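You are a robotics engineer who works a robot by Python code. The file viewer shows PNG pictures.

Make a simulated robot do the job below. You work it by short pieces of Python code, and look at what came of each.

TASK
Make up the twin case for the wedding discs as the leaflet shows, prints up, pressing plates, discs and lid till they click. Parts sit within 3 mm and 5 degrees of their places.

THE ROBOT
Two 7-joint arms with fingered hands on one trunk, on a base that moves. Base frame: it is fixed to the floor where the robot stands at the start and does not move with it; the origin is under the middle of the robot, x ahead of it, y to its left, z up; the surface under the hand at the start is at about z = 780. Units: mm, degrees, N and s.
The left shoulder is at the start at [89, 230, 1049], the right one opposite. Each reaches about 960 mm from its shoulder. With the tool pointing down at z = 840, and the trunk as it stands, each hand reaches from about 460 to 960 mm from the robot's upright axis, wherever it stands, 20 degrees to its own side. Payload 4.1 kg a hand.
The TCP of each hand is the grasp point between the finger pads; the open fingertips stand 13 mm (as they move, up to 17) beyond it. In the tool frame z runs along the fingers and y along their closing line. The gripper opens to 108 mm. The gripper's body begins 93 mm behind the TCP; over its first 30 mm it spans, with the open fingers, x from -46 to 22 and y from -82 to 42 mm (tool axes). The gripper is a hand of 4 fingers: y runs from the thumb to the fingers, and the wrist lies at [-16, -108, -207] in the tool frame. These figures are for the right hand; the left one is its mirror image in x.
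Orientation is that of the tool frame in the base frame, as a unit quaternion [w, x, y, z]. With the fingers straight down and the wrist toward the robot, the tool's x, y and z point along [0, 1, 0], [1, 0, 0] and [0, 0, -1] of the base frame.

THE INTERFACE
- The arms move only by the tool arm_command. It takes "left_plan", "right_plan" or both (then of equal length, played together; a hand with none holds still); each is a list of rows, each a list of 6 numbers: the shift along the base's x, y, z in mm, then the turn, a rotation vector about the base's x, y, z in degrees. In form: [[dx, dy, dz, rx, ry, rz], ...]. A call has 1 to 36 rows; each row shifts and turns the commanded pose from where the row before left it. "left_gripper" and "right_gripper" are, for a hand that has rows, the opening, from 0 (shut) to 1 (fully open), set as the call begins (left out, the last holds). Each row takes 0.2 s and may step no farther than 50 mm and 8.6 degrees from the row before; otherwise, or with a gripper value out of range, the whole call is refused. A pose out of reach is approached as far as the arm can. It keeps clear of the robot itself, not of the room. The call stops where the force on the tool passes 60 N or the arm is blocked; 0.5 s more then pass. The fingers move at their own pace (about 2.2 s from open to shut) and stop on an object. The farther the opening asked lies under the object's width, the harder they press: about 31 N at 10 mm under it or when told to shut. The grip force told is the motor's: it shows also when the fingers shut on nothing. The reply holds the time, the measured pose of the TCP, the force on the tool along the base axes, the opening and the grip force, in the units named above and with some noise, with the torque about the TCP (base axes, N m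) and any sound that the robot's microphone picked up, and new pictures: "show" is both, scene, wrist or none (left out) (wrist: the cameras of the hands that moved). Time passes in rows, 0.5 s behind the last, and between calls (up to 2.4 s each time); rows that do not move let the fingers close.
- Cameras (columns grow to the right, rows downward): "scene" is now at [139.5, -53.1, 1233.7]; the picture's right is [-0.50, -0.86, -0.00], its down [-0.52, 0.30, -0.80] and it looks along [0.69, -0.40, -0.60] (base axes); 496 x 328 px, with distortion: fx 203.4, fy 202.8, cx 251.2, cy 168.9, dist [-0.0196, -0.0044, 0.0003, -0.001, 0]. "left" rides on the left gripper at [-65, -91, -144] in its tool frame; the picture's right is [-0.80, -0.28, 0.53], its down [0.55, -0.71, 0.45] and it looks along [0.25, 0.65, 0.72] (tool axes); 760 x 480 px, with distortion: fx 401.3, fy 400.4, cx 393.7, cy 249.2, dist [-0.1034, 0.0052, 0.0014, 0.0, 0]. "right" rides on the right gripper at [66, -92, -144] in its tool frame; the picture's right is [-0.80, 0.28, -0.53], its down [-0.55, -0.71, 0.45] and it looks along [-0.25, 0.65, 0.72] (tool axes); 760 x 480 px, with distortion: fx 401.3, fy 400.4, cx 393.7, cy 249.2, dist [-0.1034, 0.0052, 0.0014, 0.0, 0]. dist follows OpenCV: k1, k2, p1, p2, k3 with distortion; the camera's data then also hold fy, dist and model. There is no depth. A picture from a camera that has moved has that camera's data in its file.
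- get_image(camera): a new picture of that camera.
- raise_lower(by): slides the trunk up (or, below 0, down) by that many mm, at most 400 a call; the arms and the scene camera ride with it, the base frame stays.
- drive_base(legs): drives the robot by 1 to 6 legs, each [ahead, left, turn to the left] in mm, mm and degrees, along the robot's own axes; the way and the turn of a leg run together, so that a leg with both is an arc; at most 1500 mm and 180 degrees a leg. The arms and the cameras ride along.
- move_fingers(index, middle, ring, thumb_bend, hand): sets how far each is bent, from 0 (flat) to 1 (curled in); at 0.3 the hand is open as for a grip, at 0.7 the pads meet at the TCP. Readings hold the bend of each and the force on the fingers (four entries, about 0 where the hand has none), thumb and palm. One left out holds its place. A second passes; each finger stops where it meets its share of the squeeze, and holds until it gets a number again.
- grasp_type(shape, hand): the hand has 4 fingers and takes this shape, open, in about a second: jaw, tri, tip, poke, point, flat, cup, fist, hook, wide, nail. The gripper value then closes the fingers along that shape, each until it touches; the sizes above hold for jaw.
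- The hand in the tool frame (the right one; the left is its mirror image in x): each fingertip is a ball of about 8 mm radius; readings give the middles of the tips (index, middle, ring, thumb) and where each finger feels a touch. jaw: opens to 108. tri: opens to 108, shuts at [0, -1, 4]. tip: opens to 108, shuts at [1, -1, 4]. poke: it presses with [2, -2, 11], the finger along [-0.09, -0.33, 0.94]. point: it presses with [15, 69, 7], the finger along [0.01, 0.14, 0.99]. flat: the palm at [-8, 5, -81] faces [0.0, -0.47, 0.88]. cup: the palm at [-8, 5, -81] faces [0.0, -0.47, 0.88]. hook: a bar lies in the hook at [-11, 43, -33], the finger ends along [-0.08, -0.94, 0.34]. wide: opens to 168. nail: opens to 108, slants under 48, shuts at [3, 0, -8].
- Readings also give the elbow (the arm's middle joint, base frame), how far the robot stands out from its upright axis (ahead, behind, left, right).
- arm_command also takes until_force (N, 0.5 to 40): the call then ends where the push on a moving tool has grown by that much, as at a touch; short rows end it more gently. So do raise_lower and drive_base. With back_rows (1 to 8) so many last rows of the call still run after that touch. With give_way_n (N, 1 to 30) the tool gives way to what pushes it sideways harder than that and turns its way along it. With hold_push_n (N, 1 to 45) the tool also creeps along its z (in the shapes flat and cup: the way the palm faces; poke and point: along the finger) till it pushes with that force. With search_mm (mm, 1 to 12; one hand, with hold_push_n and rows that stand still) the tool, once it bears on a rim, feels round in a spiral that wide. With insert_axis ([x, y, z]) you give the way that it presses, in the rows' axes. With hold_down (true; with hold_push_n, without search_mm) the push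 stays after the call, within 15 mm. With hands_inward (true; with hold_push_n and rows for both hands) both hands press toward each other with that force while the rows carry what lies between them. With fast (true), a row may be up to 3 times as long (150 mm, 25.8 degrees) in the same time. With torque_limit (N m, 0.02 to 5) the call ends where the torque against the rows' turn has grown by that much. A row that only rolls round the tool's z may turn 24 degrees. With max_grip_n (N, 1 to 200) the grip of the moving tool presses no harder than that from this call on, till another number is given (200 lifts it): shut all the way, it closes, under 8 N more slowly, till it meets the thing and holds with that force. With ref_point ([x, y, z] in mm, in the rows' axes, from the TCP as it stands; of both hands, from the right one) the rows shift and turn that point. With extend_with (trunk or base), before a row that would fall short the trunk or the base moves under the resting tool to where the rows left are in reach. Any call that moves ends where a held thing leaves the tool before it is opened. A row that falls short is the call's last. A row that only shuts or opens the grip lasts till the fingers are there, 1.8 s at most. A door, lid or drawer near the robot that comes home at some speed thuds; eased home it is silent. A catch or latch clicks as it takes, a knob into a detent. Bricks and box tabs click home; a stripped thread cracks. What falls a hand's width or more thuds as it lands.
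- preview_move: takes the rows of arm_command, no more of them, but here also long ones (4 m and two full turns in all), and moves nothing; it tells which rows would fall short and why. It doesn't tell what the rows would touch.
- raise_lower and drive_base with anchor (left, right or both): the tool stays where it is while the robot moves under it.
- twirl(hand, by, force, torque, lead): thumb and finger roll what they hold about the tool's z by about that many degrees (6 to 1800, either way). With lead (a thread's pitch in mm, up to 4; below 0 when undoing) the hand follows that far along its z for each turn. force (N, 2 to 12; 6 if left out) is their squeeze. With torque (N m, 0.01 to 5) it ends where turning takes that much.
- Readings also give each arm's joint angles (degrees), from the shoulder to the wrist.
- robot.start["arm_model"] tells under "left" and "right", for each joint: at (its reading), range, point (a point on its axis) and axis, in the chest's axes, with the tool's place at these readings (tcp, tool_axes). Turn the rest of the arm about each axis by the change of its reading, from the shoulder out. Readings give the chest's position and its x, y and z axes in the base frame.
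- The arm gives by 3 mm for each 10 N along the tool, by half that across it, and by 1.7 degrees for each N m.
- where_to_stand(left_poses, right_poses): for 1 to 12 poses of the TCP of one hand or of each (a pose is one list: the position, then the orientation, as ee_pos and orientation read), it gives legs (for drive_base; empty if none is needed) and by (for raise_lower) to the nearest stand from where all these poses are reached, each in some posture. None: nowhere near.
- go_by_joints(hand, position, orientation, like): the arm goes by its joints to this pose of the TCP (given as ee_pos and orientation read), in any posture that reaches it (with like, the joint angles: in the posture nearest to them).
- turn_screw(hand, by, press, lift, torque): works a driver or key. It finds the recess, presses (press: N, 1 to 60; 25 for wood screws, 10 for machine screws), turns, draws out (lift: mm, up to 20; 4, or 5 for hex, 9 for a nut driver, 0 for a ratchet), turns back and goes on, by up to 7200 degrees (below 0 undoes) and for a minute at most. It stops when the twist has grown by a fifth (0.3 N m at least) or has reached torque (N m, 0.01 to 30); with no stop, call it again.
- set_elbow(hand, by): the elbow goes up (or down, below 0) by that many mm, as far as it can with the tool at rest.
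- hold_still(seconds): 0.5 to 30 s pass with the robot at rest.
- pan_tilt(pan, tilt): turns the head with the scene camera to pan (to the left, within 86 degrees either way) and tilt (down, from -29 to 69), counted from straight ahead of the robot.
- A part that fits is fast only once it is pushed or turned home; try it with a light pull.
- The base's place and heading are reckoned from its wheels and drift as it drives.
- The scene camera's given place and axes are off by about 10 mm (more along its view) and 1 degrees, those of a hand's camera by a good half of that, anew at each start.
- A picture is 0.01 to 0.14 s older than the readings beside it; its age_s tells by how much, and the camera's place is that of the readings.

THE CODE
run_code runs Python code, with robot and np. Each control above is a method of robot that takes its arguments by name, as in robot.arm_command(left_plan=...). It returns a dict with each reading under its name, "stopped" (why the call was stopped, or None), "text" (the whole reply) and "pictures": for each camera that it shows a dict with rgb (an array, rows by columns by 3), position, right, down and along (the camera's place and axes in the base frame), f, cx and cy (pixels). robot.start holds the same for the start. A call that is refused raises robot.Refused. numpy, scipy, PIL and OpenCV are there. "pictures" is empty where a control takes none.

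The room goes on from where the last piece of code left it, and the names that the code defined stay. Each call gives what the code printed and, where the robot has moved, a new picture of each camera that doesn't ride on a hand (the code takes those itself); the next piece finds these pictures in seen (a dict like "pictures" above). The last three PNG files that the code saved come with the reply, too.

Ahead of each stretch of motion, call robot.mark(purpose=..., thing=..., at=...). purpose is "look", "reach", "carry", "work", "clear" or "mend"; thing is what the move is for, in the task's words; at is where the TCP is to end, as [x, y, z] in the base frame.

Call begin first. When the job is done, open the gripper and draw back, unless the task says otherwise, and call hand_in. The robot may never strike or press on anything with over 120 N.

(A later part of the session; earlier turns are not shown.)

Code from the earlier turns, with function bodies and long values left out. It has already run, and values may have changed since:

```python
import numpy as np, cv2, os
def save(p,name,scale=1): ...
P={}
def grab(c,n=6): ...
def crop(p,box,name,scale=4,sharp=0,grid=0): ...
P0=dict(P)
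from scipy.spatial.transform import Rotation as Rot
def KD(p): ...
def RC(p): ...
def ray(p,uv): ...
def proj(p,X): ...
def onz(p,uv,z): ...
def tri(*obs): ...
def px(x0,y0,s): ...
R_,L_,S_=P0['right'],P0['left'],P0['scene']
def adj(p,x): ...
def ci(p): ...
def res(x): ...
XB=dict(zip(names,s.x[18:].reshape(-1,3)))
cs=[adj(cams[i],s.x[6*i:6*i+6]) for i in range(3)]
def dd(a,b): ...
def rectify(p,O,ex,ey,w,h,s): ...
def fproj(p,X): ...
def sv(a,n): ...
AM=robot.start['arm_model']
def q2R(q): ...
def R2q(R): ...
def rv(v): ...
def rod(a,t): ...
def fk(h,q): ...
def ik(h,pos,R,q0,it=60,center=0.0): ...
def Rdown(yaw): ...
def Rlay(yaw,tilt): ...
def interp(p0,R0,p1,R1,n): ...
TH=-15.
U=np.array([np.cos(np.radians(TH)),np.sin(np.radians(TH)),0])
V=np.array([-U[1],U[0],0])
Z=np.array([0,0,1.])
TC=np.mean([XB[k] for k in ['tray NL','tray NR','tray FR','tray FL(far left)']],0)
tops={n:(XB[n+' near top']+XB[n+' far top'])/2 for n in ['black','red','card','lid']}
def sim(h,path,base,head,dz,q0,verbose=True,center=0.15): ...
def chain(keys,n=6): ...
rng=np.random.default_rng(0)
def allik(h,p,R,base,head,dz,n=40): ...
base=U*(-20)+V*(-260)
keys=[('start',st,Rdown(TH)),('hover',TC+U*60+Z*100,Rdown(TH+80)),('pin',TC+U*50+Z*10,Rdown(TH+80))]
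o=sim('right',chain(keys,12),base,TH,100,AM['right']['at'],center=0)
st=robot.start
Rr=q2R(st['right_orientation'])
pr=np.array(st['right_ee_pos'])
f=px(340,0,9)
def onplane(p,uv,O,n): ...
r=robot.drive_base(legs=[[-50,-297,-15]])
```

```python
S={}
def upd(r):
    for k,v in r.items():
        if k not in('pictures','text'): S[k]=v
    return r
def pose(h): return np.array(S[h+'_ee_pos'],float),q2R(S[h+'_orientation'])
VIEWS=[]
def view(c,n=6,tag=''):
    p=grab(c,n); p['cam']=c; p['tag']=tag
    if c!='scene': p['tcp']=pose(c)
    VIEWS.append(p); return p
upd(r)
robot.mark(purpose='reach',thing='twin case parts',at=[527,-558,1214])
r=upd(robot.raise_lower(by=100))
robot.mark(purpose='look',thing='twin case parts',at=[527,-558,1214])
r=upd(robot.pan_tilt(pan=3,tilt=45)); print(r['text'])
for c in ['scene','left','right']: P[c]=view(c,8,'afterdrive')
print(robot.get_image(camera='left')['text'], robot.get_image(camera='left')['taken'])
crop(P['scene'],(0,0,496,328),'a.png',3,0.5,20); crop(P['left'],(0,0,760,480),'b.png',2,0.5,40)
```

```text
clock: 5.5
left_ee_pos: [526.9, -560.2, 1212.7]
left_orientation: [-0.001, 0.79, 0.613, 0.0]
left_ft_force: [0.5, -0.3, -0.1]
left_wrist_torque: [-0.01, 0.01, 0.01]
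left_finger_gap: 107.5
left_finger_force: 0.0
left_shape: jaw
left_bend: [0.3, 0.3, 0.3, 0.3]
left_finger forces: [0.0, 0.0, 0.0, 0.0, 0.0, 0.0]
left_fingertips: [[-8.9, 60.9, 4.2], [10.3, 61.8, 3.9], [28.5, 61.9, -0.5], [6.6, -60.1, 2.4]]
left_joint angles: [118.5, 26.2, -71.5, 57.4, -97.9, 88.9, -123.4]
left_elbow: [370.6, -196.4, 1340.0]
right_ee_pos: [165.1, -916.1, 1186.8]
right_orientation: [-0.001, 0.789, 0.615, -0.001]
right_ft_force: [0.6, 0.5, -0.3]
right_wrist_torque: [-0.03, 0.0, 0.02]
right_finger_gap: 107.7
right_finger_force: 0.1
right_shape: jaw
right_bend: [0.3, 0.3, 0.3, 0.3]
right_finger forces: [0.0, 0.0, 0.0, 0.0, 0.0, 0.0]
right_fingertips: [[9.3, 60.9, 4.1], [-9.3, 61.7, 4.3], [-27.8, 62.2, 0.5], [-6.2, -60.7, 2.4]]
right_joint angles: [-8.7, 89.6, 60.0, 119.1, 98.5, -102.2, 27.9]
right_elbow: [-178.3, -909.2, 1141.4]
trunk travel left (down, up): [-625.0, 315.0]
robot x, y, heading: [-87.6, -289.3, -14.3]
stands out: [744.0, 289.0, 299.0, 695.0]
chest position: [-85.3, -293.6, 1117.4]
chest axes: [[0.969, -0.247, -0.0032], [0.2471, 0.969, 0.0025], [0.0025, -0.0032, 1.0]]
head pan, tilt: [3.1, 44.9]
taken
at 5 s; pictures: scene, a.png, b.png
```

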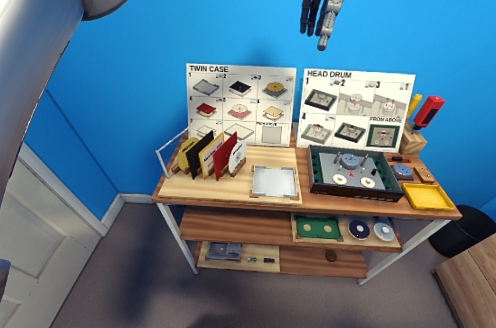

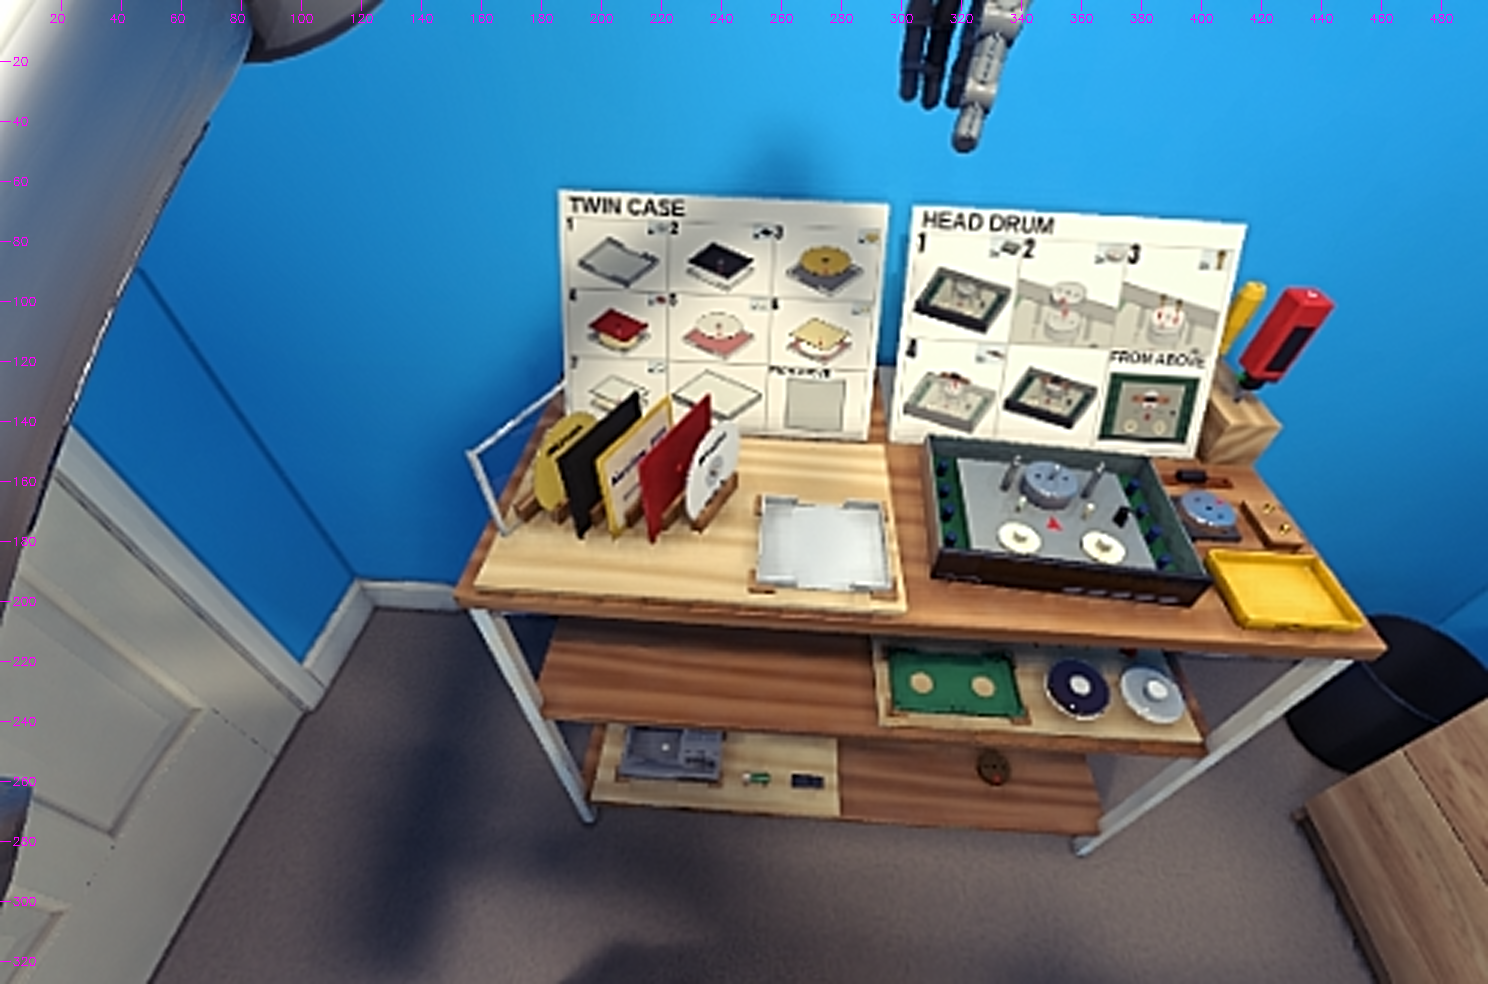

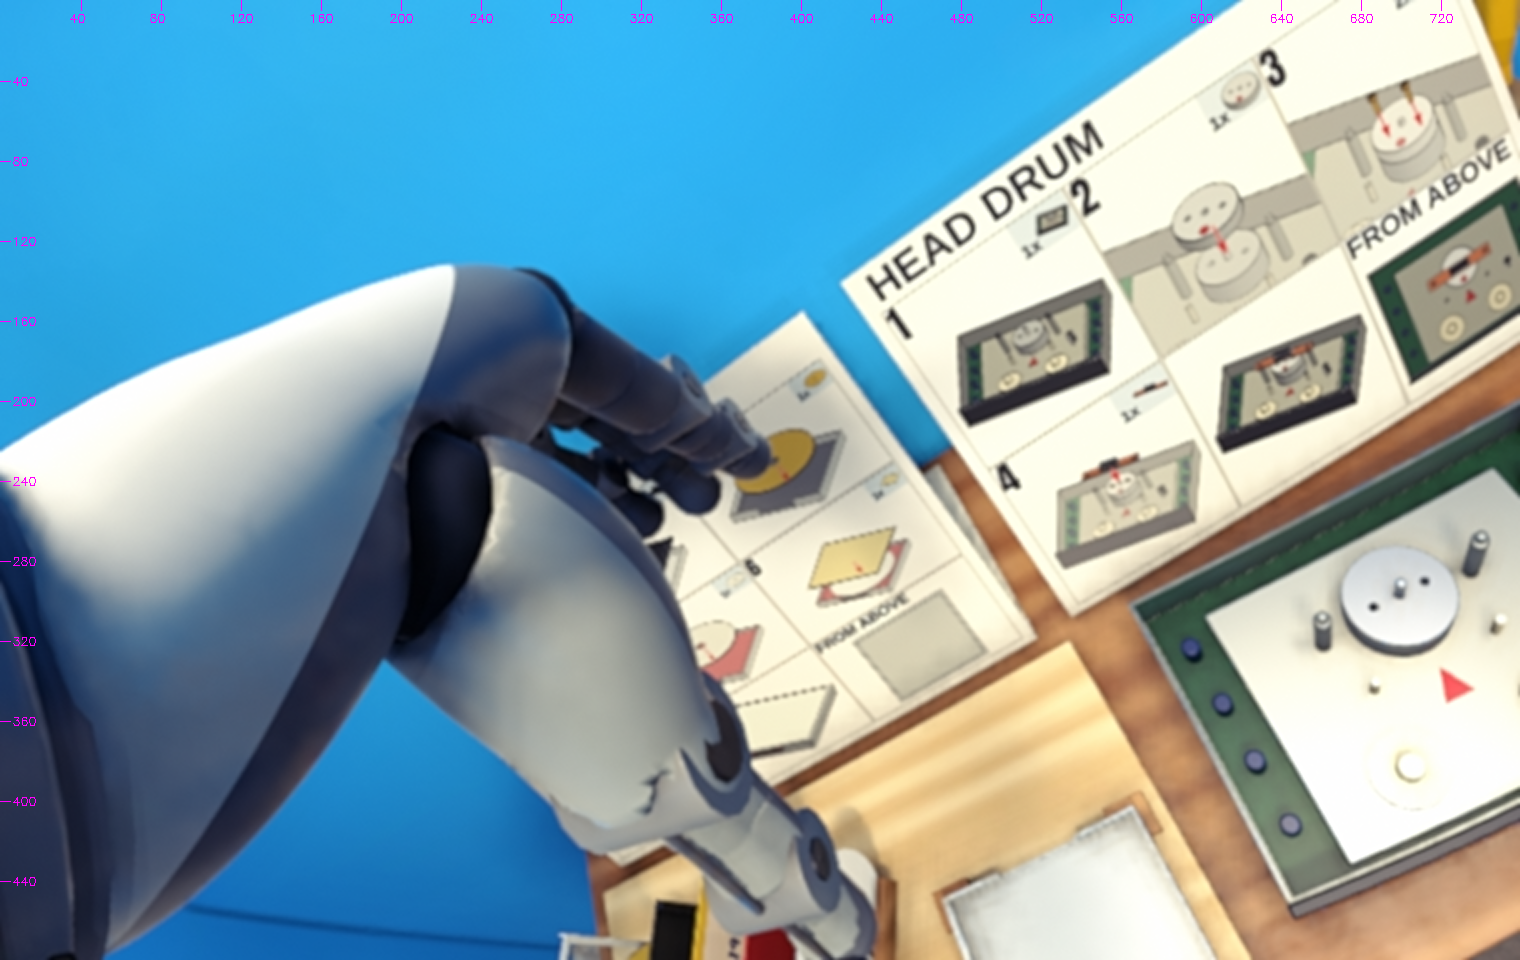

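```python
def W(u,v,z): return U*u+V*v+Z*z
def T(X): X=np.array(X); return np.array([X@U,X@V,X[...,2]]).T
def rows_from(poses,p0,R0):
    rows=[]
    for p,R in poses:
        rows.append(list(p-p0)+list(np.degrees(Rot.from_matrix(R@R0.T).as_rotvec()))); p0,R0=p,R
    return [[float(x) for x in r] for r in rows]
def ease(n,a=0.25):
    t=np.linspace(0,1,2001); v=np.minimum(1,np.minimum(t,1-t)/a+0.15); s=np.cumsum(v); s=(s-s[0])/(s[-1]-s[0])
    return np.interp(np.linspace(0,1,n+1)[1:],t,s)
def bez(ps,s):
    ps=[np.array(p,float) for p in ps]
    while len(ps)>1: ps=[a+(b-a)*s for a,b in zip(ps[:-1],ps[1:])]
    return ps[0]
def slerp(R0,R1,s): return Rot.from_rotvec(Rot.from_matrix(R1@R0.T).as_rotvec()*s).as_matrix()@R0
def path(ctrl,R0,R1,n,r0=0,r1=1):
    return [(bez(ctrl,s),slerp(R0,R1,np.clip((s-r0)/(r1-r0),0,1))) for s in ease(n)]
def chk(rows):
    a=np.array(rows); return len(a),np.linalg.norm(a[:,:3],axis=1).max().round(1),np.linalg.norm(a[:,3:],axis=1).max().round(1)
robot.mark(purpose='reach',thing='black plate',at=list(tops['black']+Z*50))
r=upd(robot.grasp_type(shape='tri',hand='left'))
r=upd(robot.grasp_type(shape='poke',hand='right'))
for k in ['left_fingertips','left_bend','right_fingertips','right_bend','left_finger_gap','right_finger_gap']: print(k,S[k])
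pl,Rl=pose('left'); pr,Rr=pose('right')
Lp=path([pl,tops['black']+Z*200,tops['black']+Z*60],Rl,Rdown(51),18)
HOV=W(700,-385,890)
Rp=path([pr,W(600,-600,1150),HOV],Rr,Rdown(TH+90),18)
lr,rr=rows_from(Lp,pl,Rl),rows_from(Rp,pr,Rr); print(chk(lr),chk(rr))
print(robot.preview_move(left_plan=lr,right_plan=rr)['text'])
a=view('left',2); b=view('right',2)
crop(a,(0,0,760,480),'a.png',1); crop(b,(0,0,760,480),'b.png',1)
```

```text
left_fingertips [[-10.3, 61.1, 4.2], [10.3, 61.8, 3.9], [26.5, -7.7, -60.4], [6.6, -60.1, 2.4]]
left_bend [0.3, 0.3, 0.95, 0.31]
right_fingertips [[1.3, 4.9, 5.3], [-8.9, -5.0, -45.4], [-27.0, -6.8, -56.4], [6.3, -1.4, -42.2]]
right_bend [0.67, 0.9, 0.93, 1.0]
left_finger_gap 105.2
right_finger_gap 0.2
(18, np.float64(36.5), np.float64(4.4)) (18, np.float64(45.0), np.float64(6.0))
every row is in reach
left fingertips at the last pose, as now bent (base frame): [[655.0, -223.0, 972.0], [640.0, -209.0, 972.0], [583.0, -253.0, 1035.0], [565.0, -307.0, 973.0]]
right fingertips at the last pose, as now bent (base frame): [[576.0, -546.0, 886.0], [584.0, -557.0, 936.0], [600.0, -566.0, 947.0], [570.0, -551.0, 933.0]]
at 8 s; pictures: scene, a.png, b.png
```

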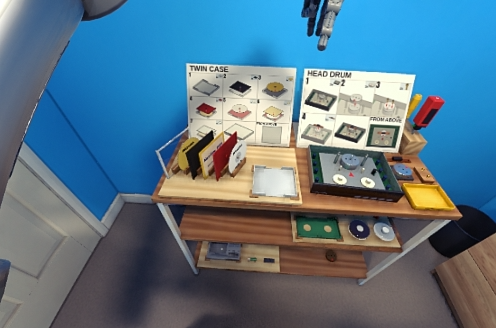

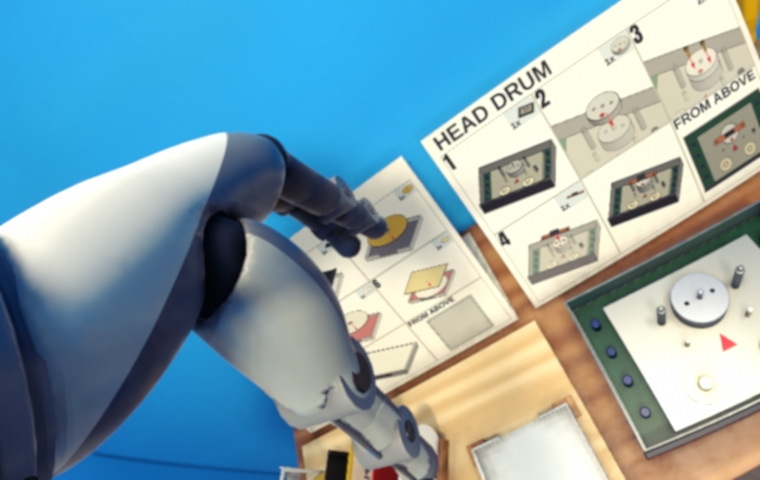

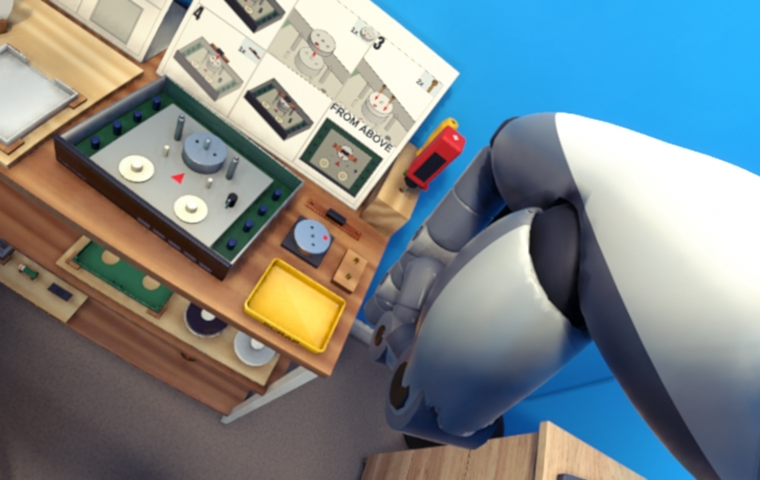

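```python
CAM={'left':(np.array([-65,-91,-144.]),None),'right':(np.array([66,-92,-144.]),None)}
for c,p in [('left',a),('right',b)]:
    t,R=p['tcp']; CAM[c]=(R.T@(p['position']-t),R.T@RC(p)); print(c,CAM[c])
def fake(c,t,R,p):
    q=dict(p); q['position']=t+R@CAM[c][0]; q['right'],q['down'],q['along']=(R@CAM[c][1]).T; return q
def draw(img,p,segs,col=(255,0,0),scale=1,off=(0,0),th=1):
    for A,B in segs:
        X=np.linspace(A,B,12); uv=(fproj(p,X)-off+0.5)*scale-0.5
        if np.abs(uv).max()<2e4: cv2.polylines(img,[np.round(uv*16).astype(np.int32)],False,col,th,cv2.LINE_AA,4)
def loop(Ps): return [(Ps[i],Ps[(i+1)%len(Ps)]) for i in range(len(Ps))]
tr=[XB[k] for k in ['tray NL','tray NR','tray FR','tray FL(far left)']]
img=np.clip(b['rgb'],0,255).astype(np.uint8).copy()
for col,(t,yaw) in zip([(255,0,0),(0,255,0),(255,0,255),(0,255,255)],[(W(700,-385,890),90),(W(660,-345,810),90),(W(690,-410,880),75),(W(690,-400,880),105)]):
    draw(img,fake('right',t,Rdown(TH+yaw),b),loop(tr),col,th=2)
sv(img,'a.png')
img=np.clip(a['rgb'],0,255).astype(np.uint8).copy()
for col,dz in zip([(255,0,0),(0,255,0)],[60,-6]):
    q=fake('left',tops['black']+Z*dz,Rdown(51),a)
    for n in ['black','red','card','lid']:
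        A,B=XB[n+' near top'],XB[n+' far top']; draw(img,q,loop([A,B,B-Z*121,A-Z*121]) if n=='black' else [(A,B)],col,th=2)
draw(img,fake('left',TC-U*45+Z*22,Rlay(TH,15),a),loop(tr),(255,0,255),th=2)
sv(img,'b.png')
```

```text
left (array([ -65.64,  -91.44, -145.84]), array([[-0.8 ,  0.55,  0.25],
       [-0.28, -0.71,  0.65],
       [ 0.53,  0.45,  0.72]]))
right (array([  66.18,  -91.64, -145.67]), array([[-0.8 , -0.54, -0.25],
       [ 0.28, -0.71,  0.65],
       [-0.53,  0.45,  0.72]]))
at 8 s; pictures: a.png, b.png
```

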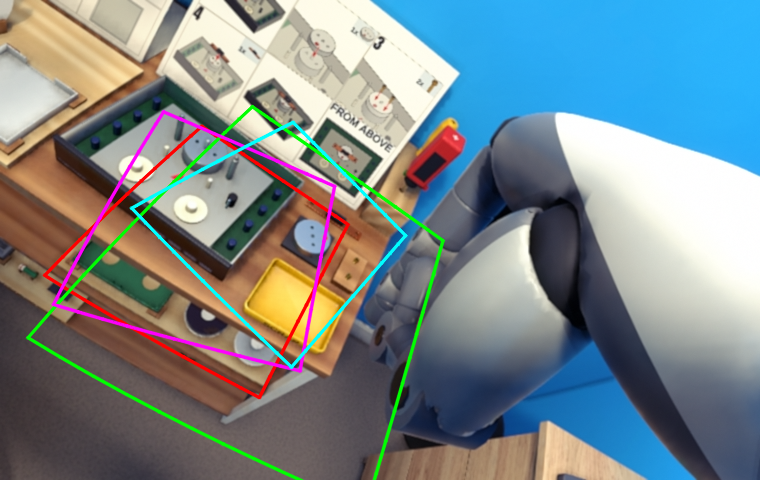

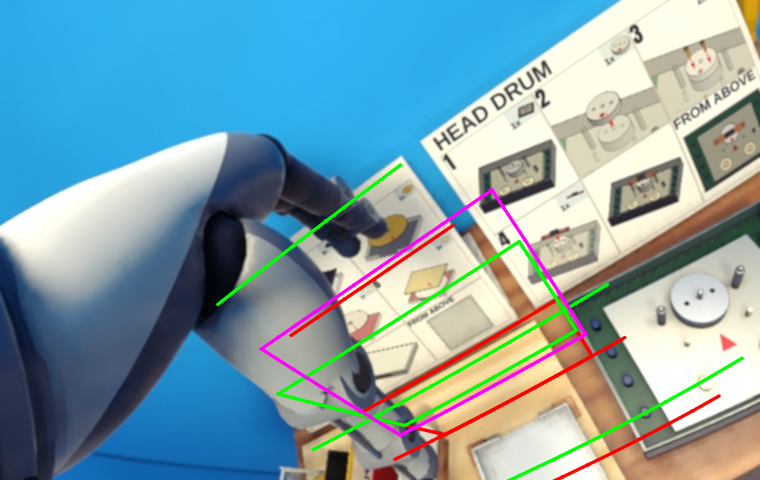

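```python
CMD={}
def short(r):
    print('t',r['clock'],'stopped:',r['stopped'])
    for h in ['left','right']:
        print(h,'uvz',T(r[h+'_ee_pos']),'F',r[h+'_ft_force'],'M',r[h+'_wrist_torque'],'gap',r[h+'_finger_gap'],r[h+'_finger_force'],r[h+'_finger forces'],'q',r[h+'_joint angles'])
    known=('clock','left_','right_','trunk','robot x','stands','chest','head pan')
    for l in r['text'].split('\n'):
        if not l.startswith(known): print('>>',l)
    for k in r:
        if 'sound' in k or 'touch' in k: print(k,r[k])
def go(L=None,R=None,**kw):
    args={}
    n=max(len(L or []),len(R or []))
    for h,Pp in [('left',L),('right',R)]:
        if Pp:
            Pp=list(Pp)+[Pp[-1]]*(n-len(Pp))
            p0,R0=CMD.get(h,pose(h)); args[h+'_plan']=rows_from(Pp,p0,R0)
    r=upd(robot.arm_command(**args,**kw))
    for h,Pp in [('left',L),('right',R)]:
        if Pp: CMD[h]=Pp[-1] if not r['stopped'] and not kw.get('hold_push_n') else pose(h)
    short(r); return r
HOV=W(697,-385,880)
pl,Rl=pose('left'); pr,Rr=pose('right')
Lp=path([pl,tops['black']+Z*200,tops['black']+Z*50],Rl,Rdown(51),18)
Rp=path([pr,W(600,-600,1150),HOV],Rr,Rdown(TH+90),18)
robot.mark(purpose='reach',thing='black plate',at=[float(x) for x in tops['black']+Z*50])
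r=go(Lp,Rp,left_gripper=0.17)
print(S['left_fingertips'],S['right_fingertips'],S['left_elbow'],S['right_elbow'])
a=view('left',8,'overblack'); b=view('right',8,'hover0')
crop(a,(0,0,760,480),'a.png',2,0.5,40); crop(b,(0,0,760,480),'b.png',2,0.5,40)
```

```text
t 13.4 stopped: None
left uvz [657.09 -99.32 965.7 ] F [-0.8, -0.1, 0.8] M [-0.01, 0.0, -0.01] gap 17.3 0.2 [0.1, 0.0, 0.0, 0.0, 0.1, 0.0] q [97.8, 48.4, -86.9, 84.3, -106.5, 101.5, -62.6]
right uvz [ 695.64 -382.28  880.3 ] F [-0.3, 0.1, -0.5] M [0.0, 0.01, -0.01] gap 0.2 0.1 [0.0, 0.1, 0.0, 0.0, 0.0, 0.0] q [62.8, 35.5, -40.0, 82.0, 90.8, -80.9, -39.8]
>> left joints allow a turn about the tool's z of: [90.0, -260.0]
>> right joints allow a turn about the tool's z of: [200.0, -60.0]
[[-9.2, 17.2, 2.9], [10.4, 17.2, 3.8], [26.5, -7.7, -60.4], [-0.1, -16.3, 2.5]] [[3.3, -0.9, 2.7], [-10.2, -3.8, -51.4], [-26.7, -8.0, -59.9], [5.7, -2.6, -44.2]] [424.6, -24.4, 1240.4] [237.8, -758.0, 1015.5]
at 13 s; pictures: scene, a.png, b.png
```

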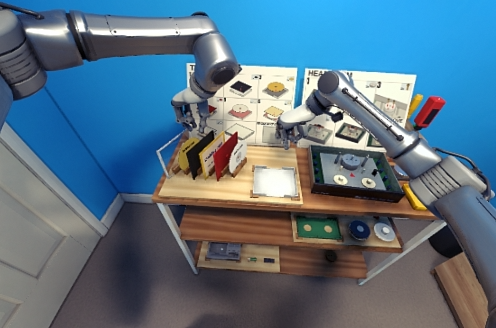

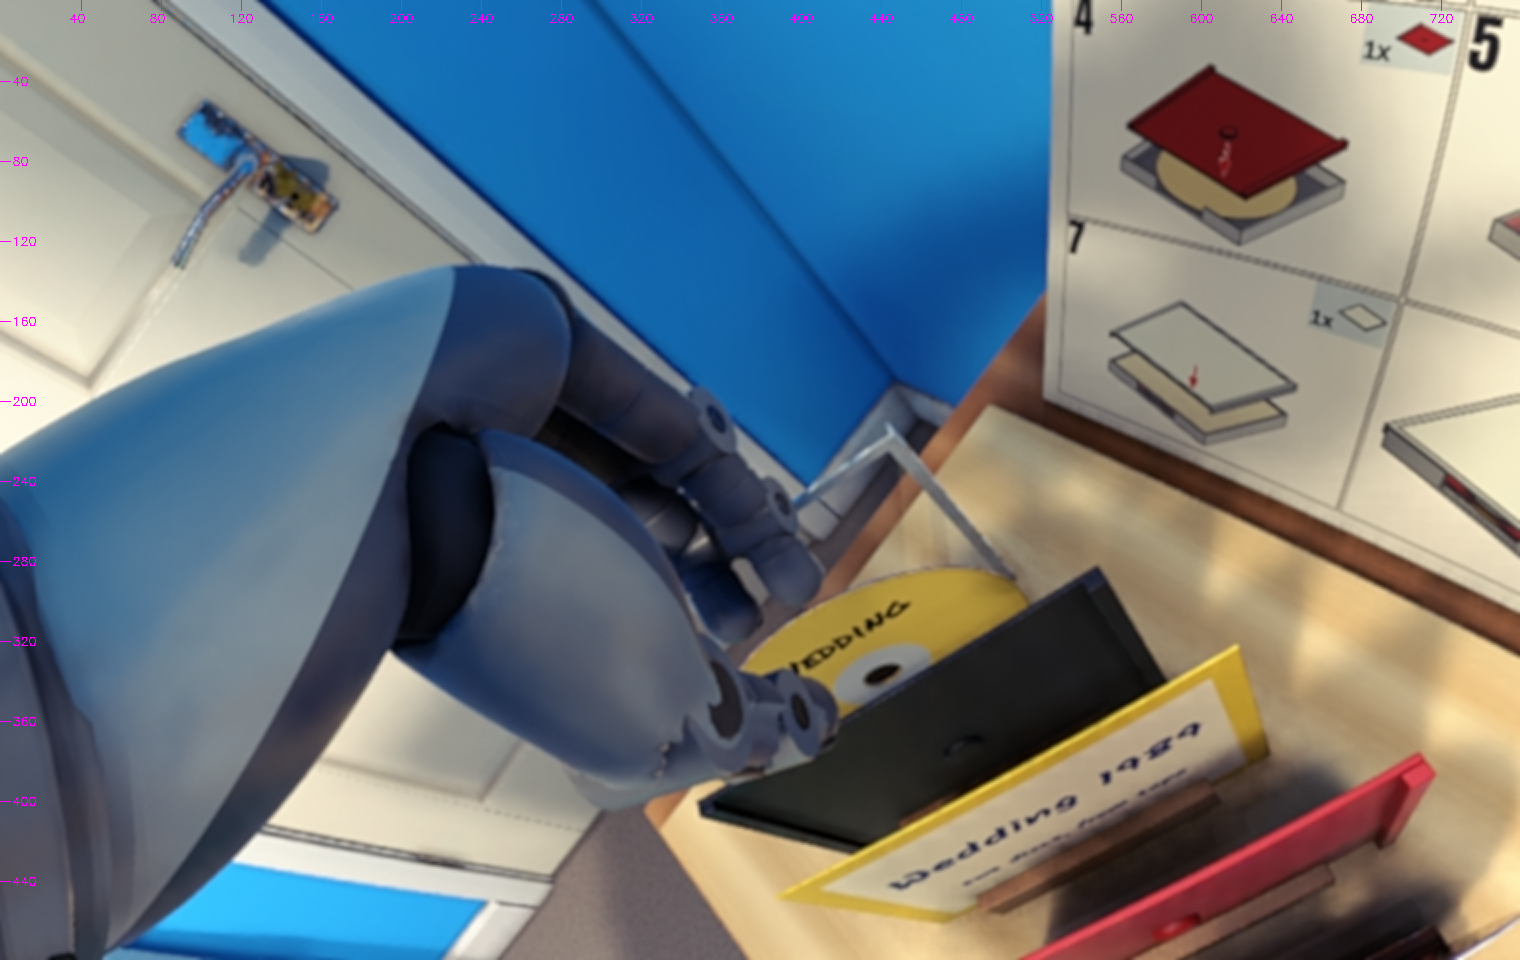

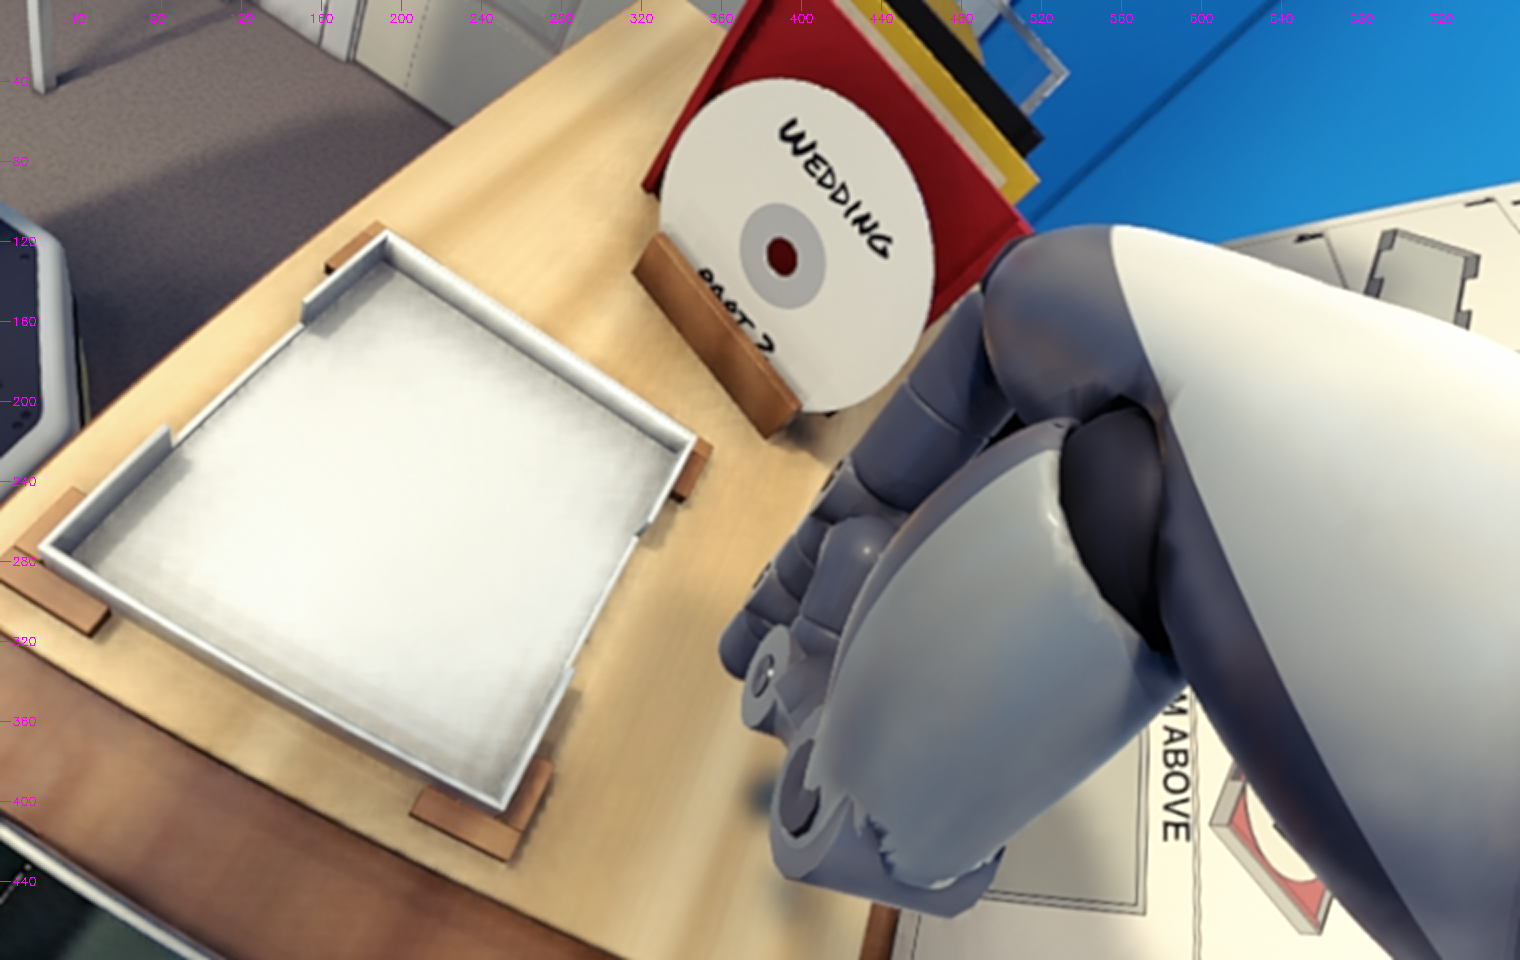

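```python
A1,B1=a,b; S1=view('scene',8,'overblack')
crop(A1,(310,190,760,480),'a.png',3.4,0.7,20)
def tiles(p,cs,name,half=20,scale=10,cols=4,gamma=1.0,sharp=0.5):
    out=[]
    img=np.pad(np.asarray(p['rgb'],np.float32),((60,60),(60,60),(0,0)))
    img=255*(img/255)**gamma
    for (u,v) in cs:
        u,v=int(round(u)),int(round(v))
        t=cv2.resize(img[v-half+60:v+half+60,u-half+60:u+half+60],None,fx=scale,fy=scale,interpolation=cv2.INTER_CUBIC)
        t=np.clip(t+sharp*(t-cv2.GaussianBlur(t,(0,0),scale)),0,255).astype(np.uint8).copy()
        for k in range(-half,half):
            X=int((k+half+0.5)*scale)
            if (u+k)%5==0: cv2.line(t,(X,0),(X,8),(255,0,255),1)
            if (u+k)%10==0: cv2.putText(t,str(u+k),(X-12,20),cv2.FONT_HERSHEY_SIMPLEX,0.4,(255,0,255),1)
            if (v+k)%5==0: cv2.line(t,(0,X),(8,X),(255,0,255),1)
            if (v+k)%10==0: cv2.putText(t,str(v+k),(10,X+4),cv2.FONT_HERSHEY_SIMPLEX,0.4,(255,0,255),1)
        t[-1]=0;t[:,-1]=0; out.append(t)
    while len(out)%cols: out.append(out[0]*0)
    sv(np.vstack([np.hstack(out[i:i+cols]) for i in range(0,len(out),cols)]),name)
tiles(B1,[(193,120),(342,222),(250,400),(28,273),(152,155),(84,217),(322,264),(284,336)],'b.png')
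crop(B1,(300,0,560,240),'c.png',5,0.7,20)
```

```text
at 13 s; pictures: a.png, b.png, c.png
```

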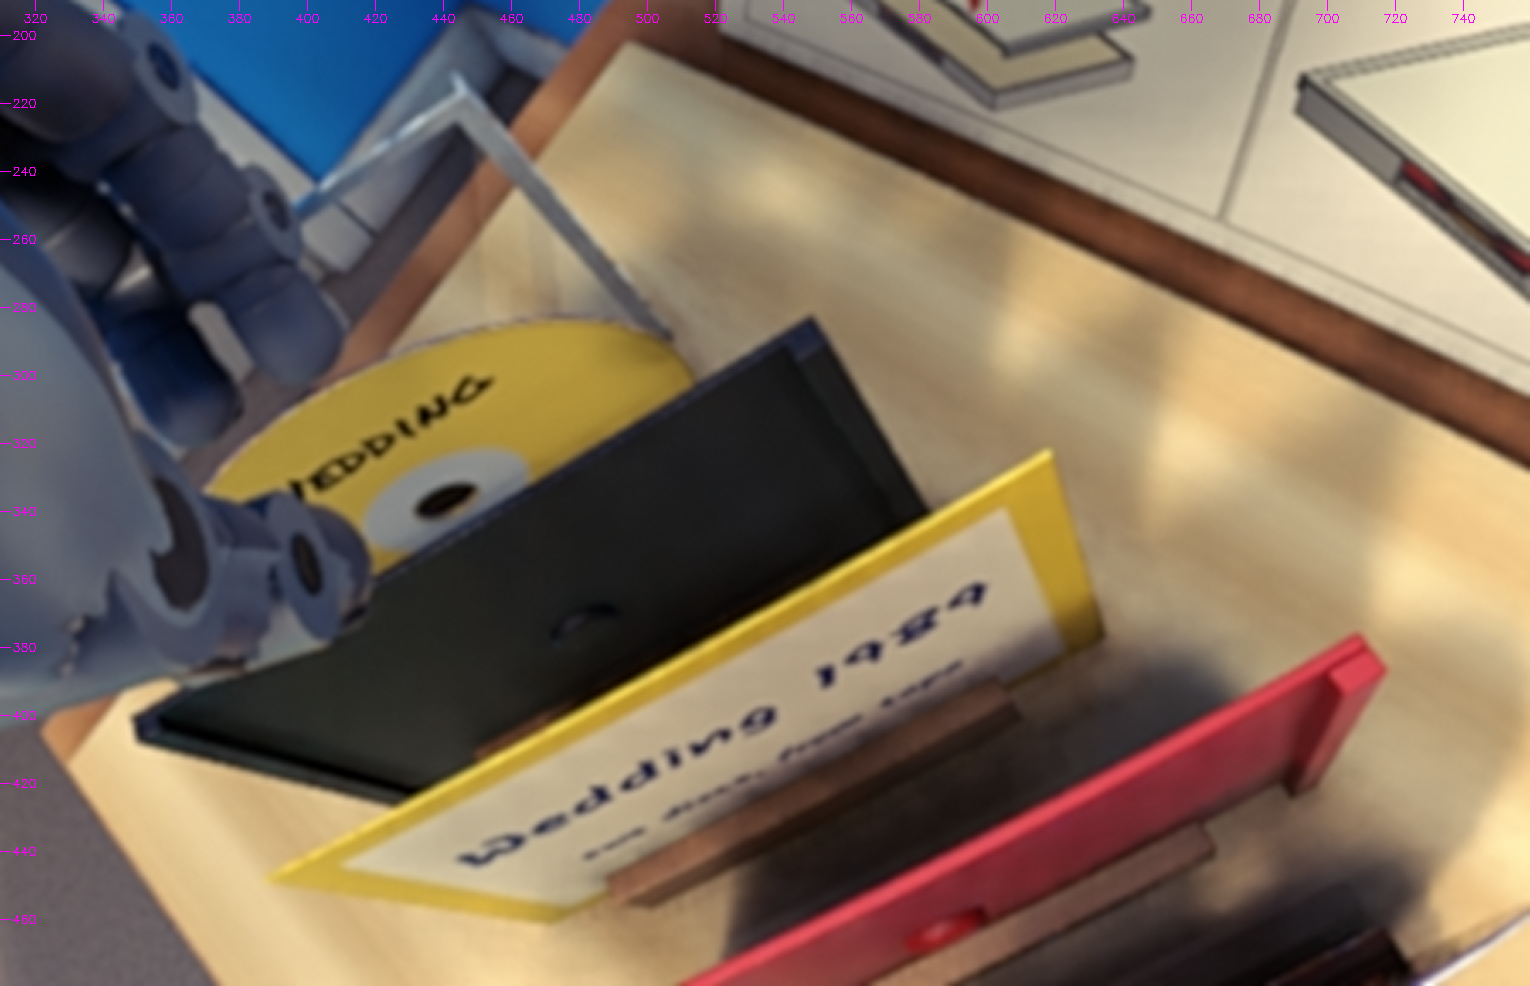

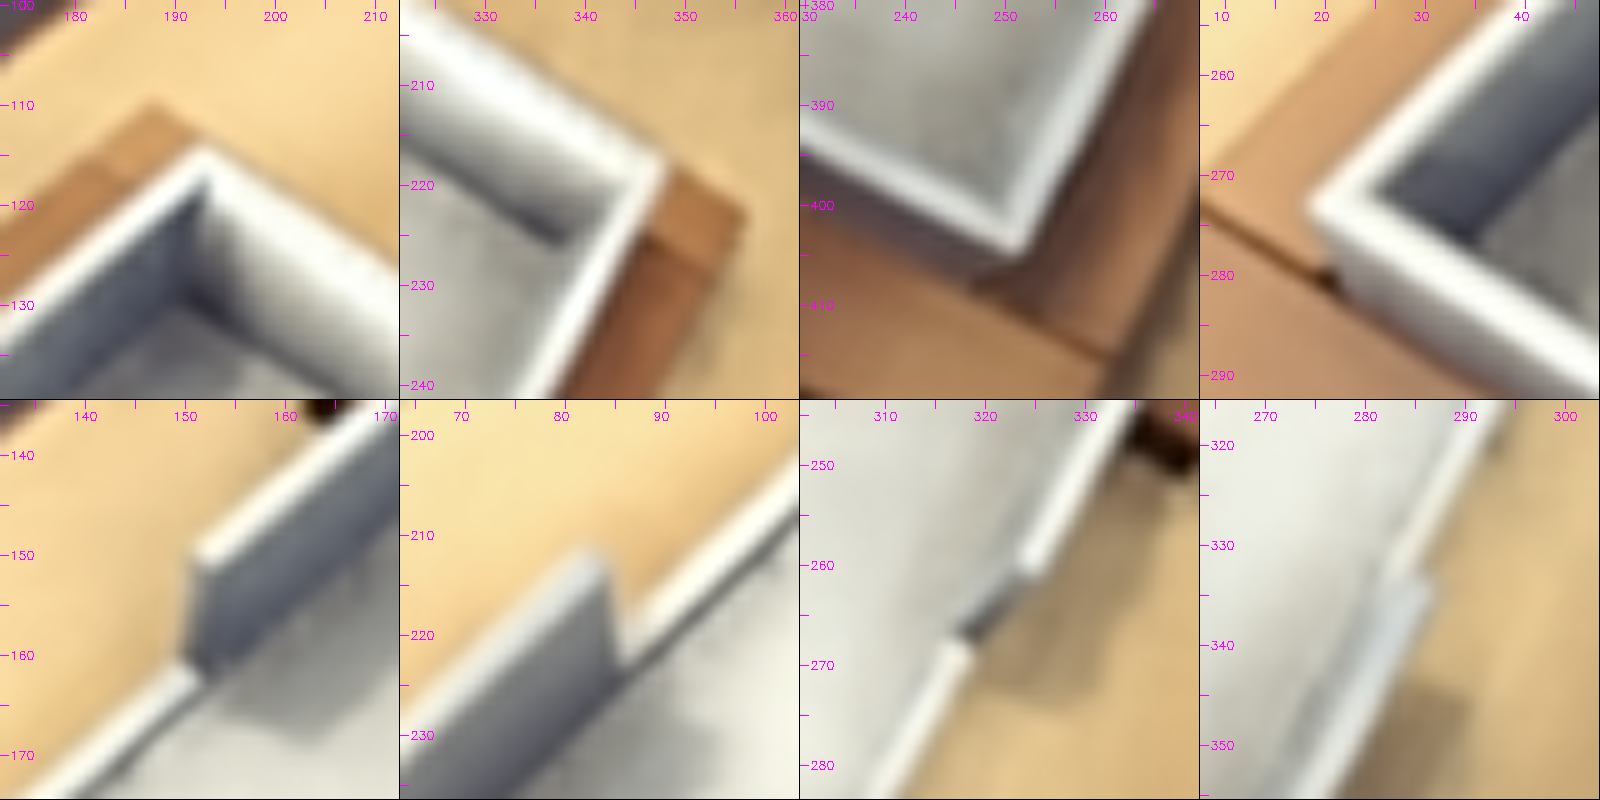

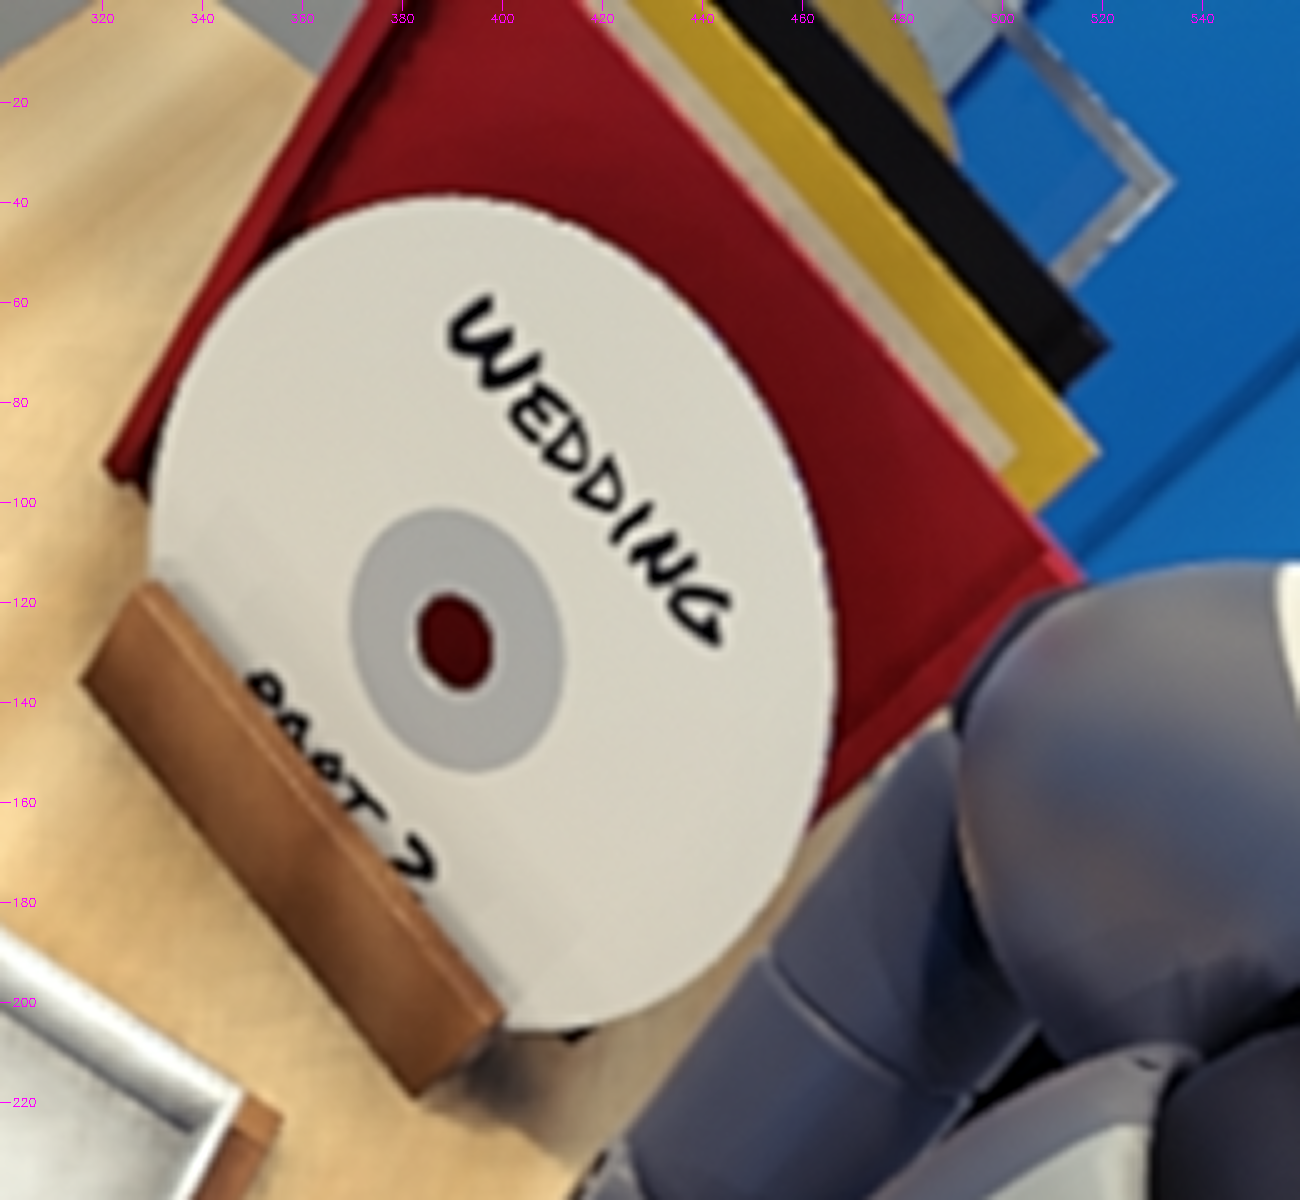

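```python
a1=px(310,190,3.4); b1=px(300,0,5)
SA,LA,RA=VIEWS[0],VIEWS[1],VIEWS[2]
for p,c in [(R_,'right'),(L_,'left'),(S_,'scene')]: p['cam']=c; p['pre']=True
crop(LA,(440,290,640,480),'a.png',6,0.7,20)
crop(SA,(145,120,315,215),'b.png',9,1,10)
crop(RA,(0,0,200,190),'c.png',6,0.7,20)
```

```text
at 13 s; pictures: a.png, b.png, c.png
```

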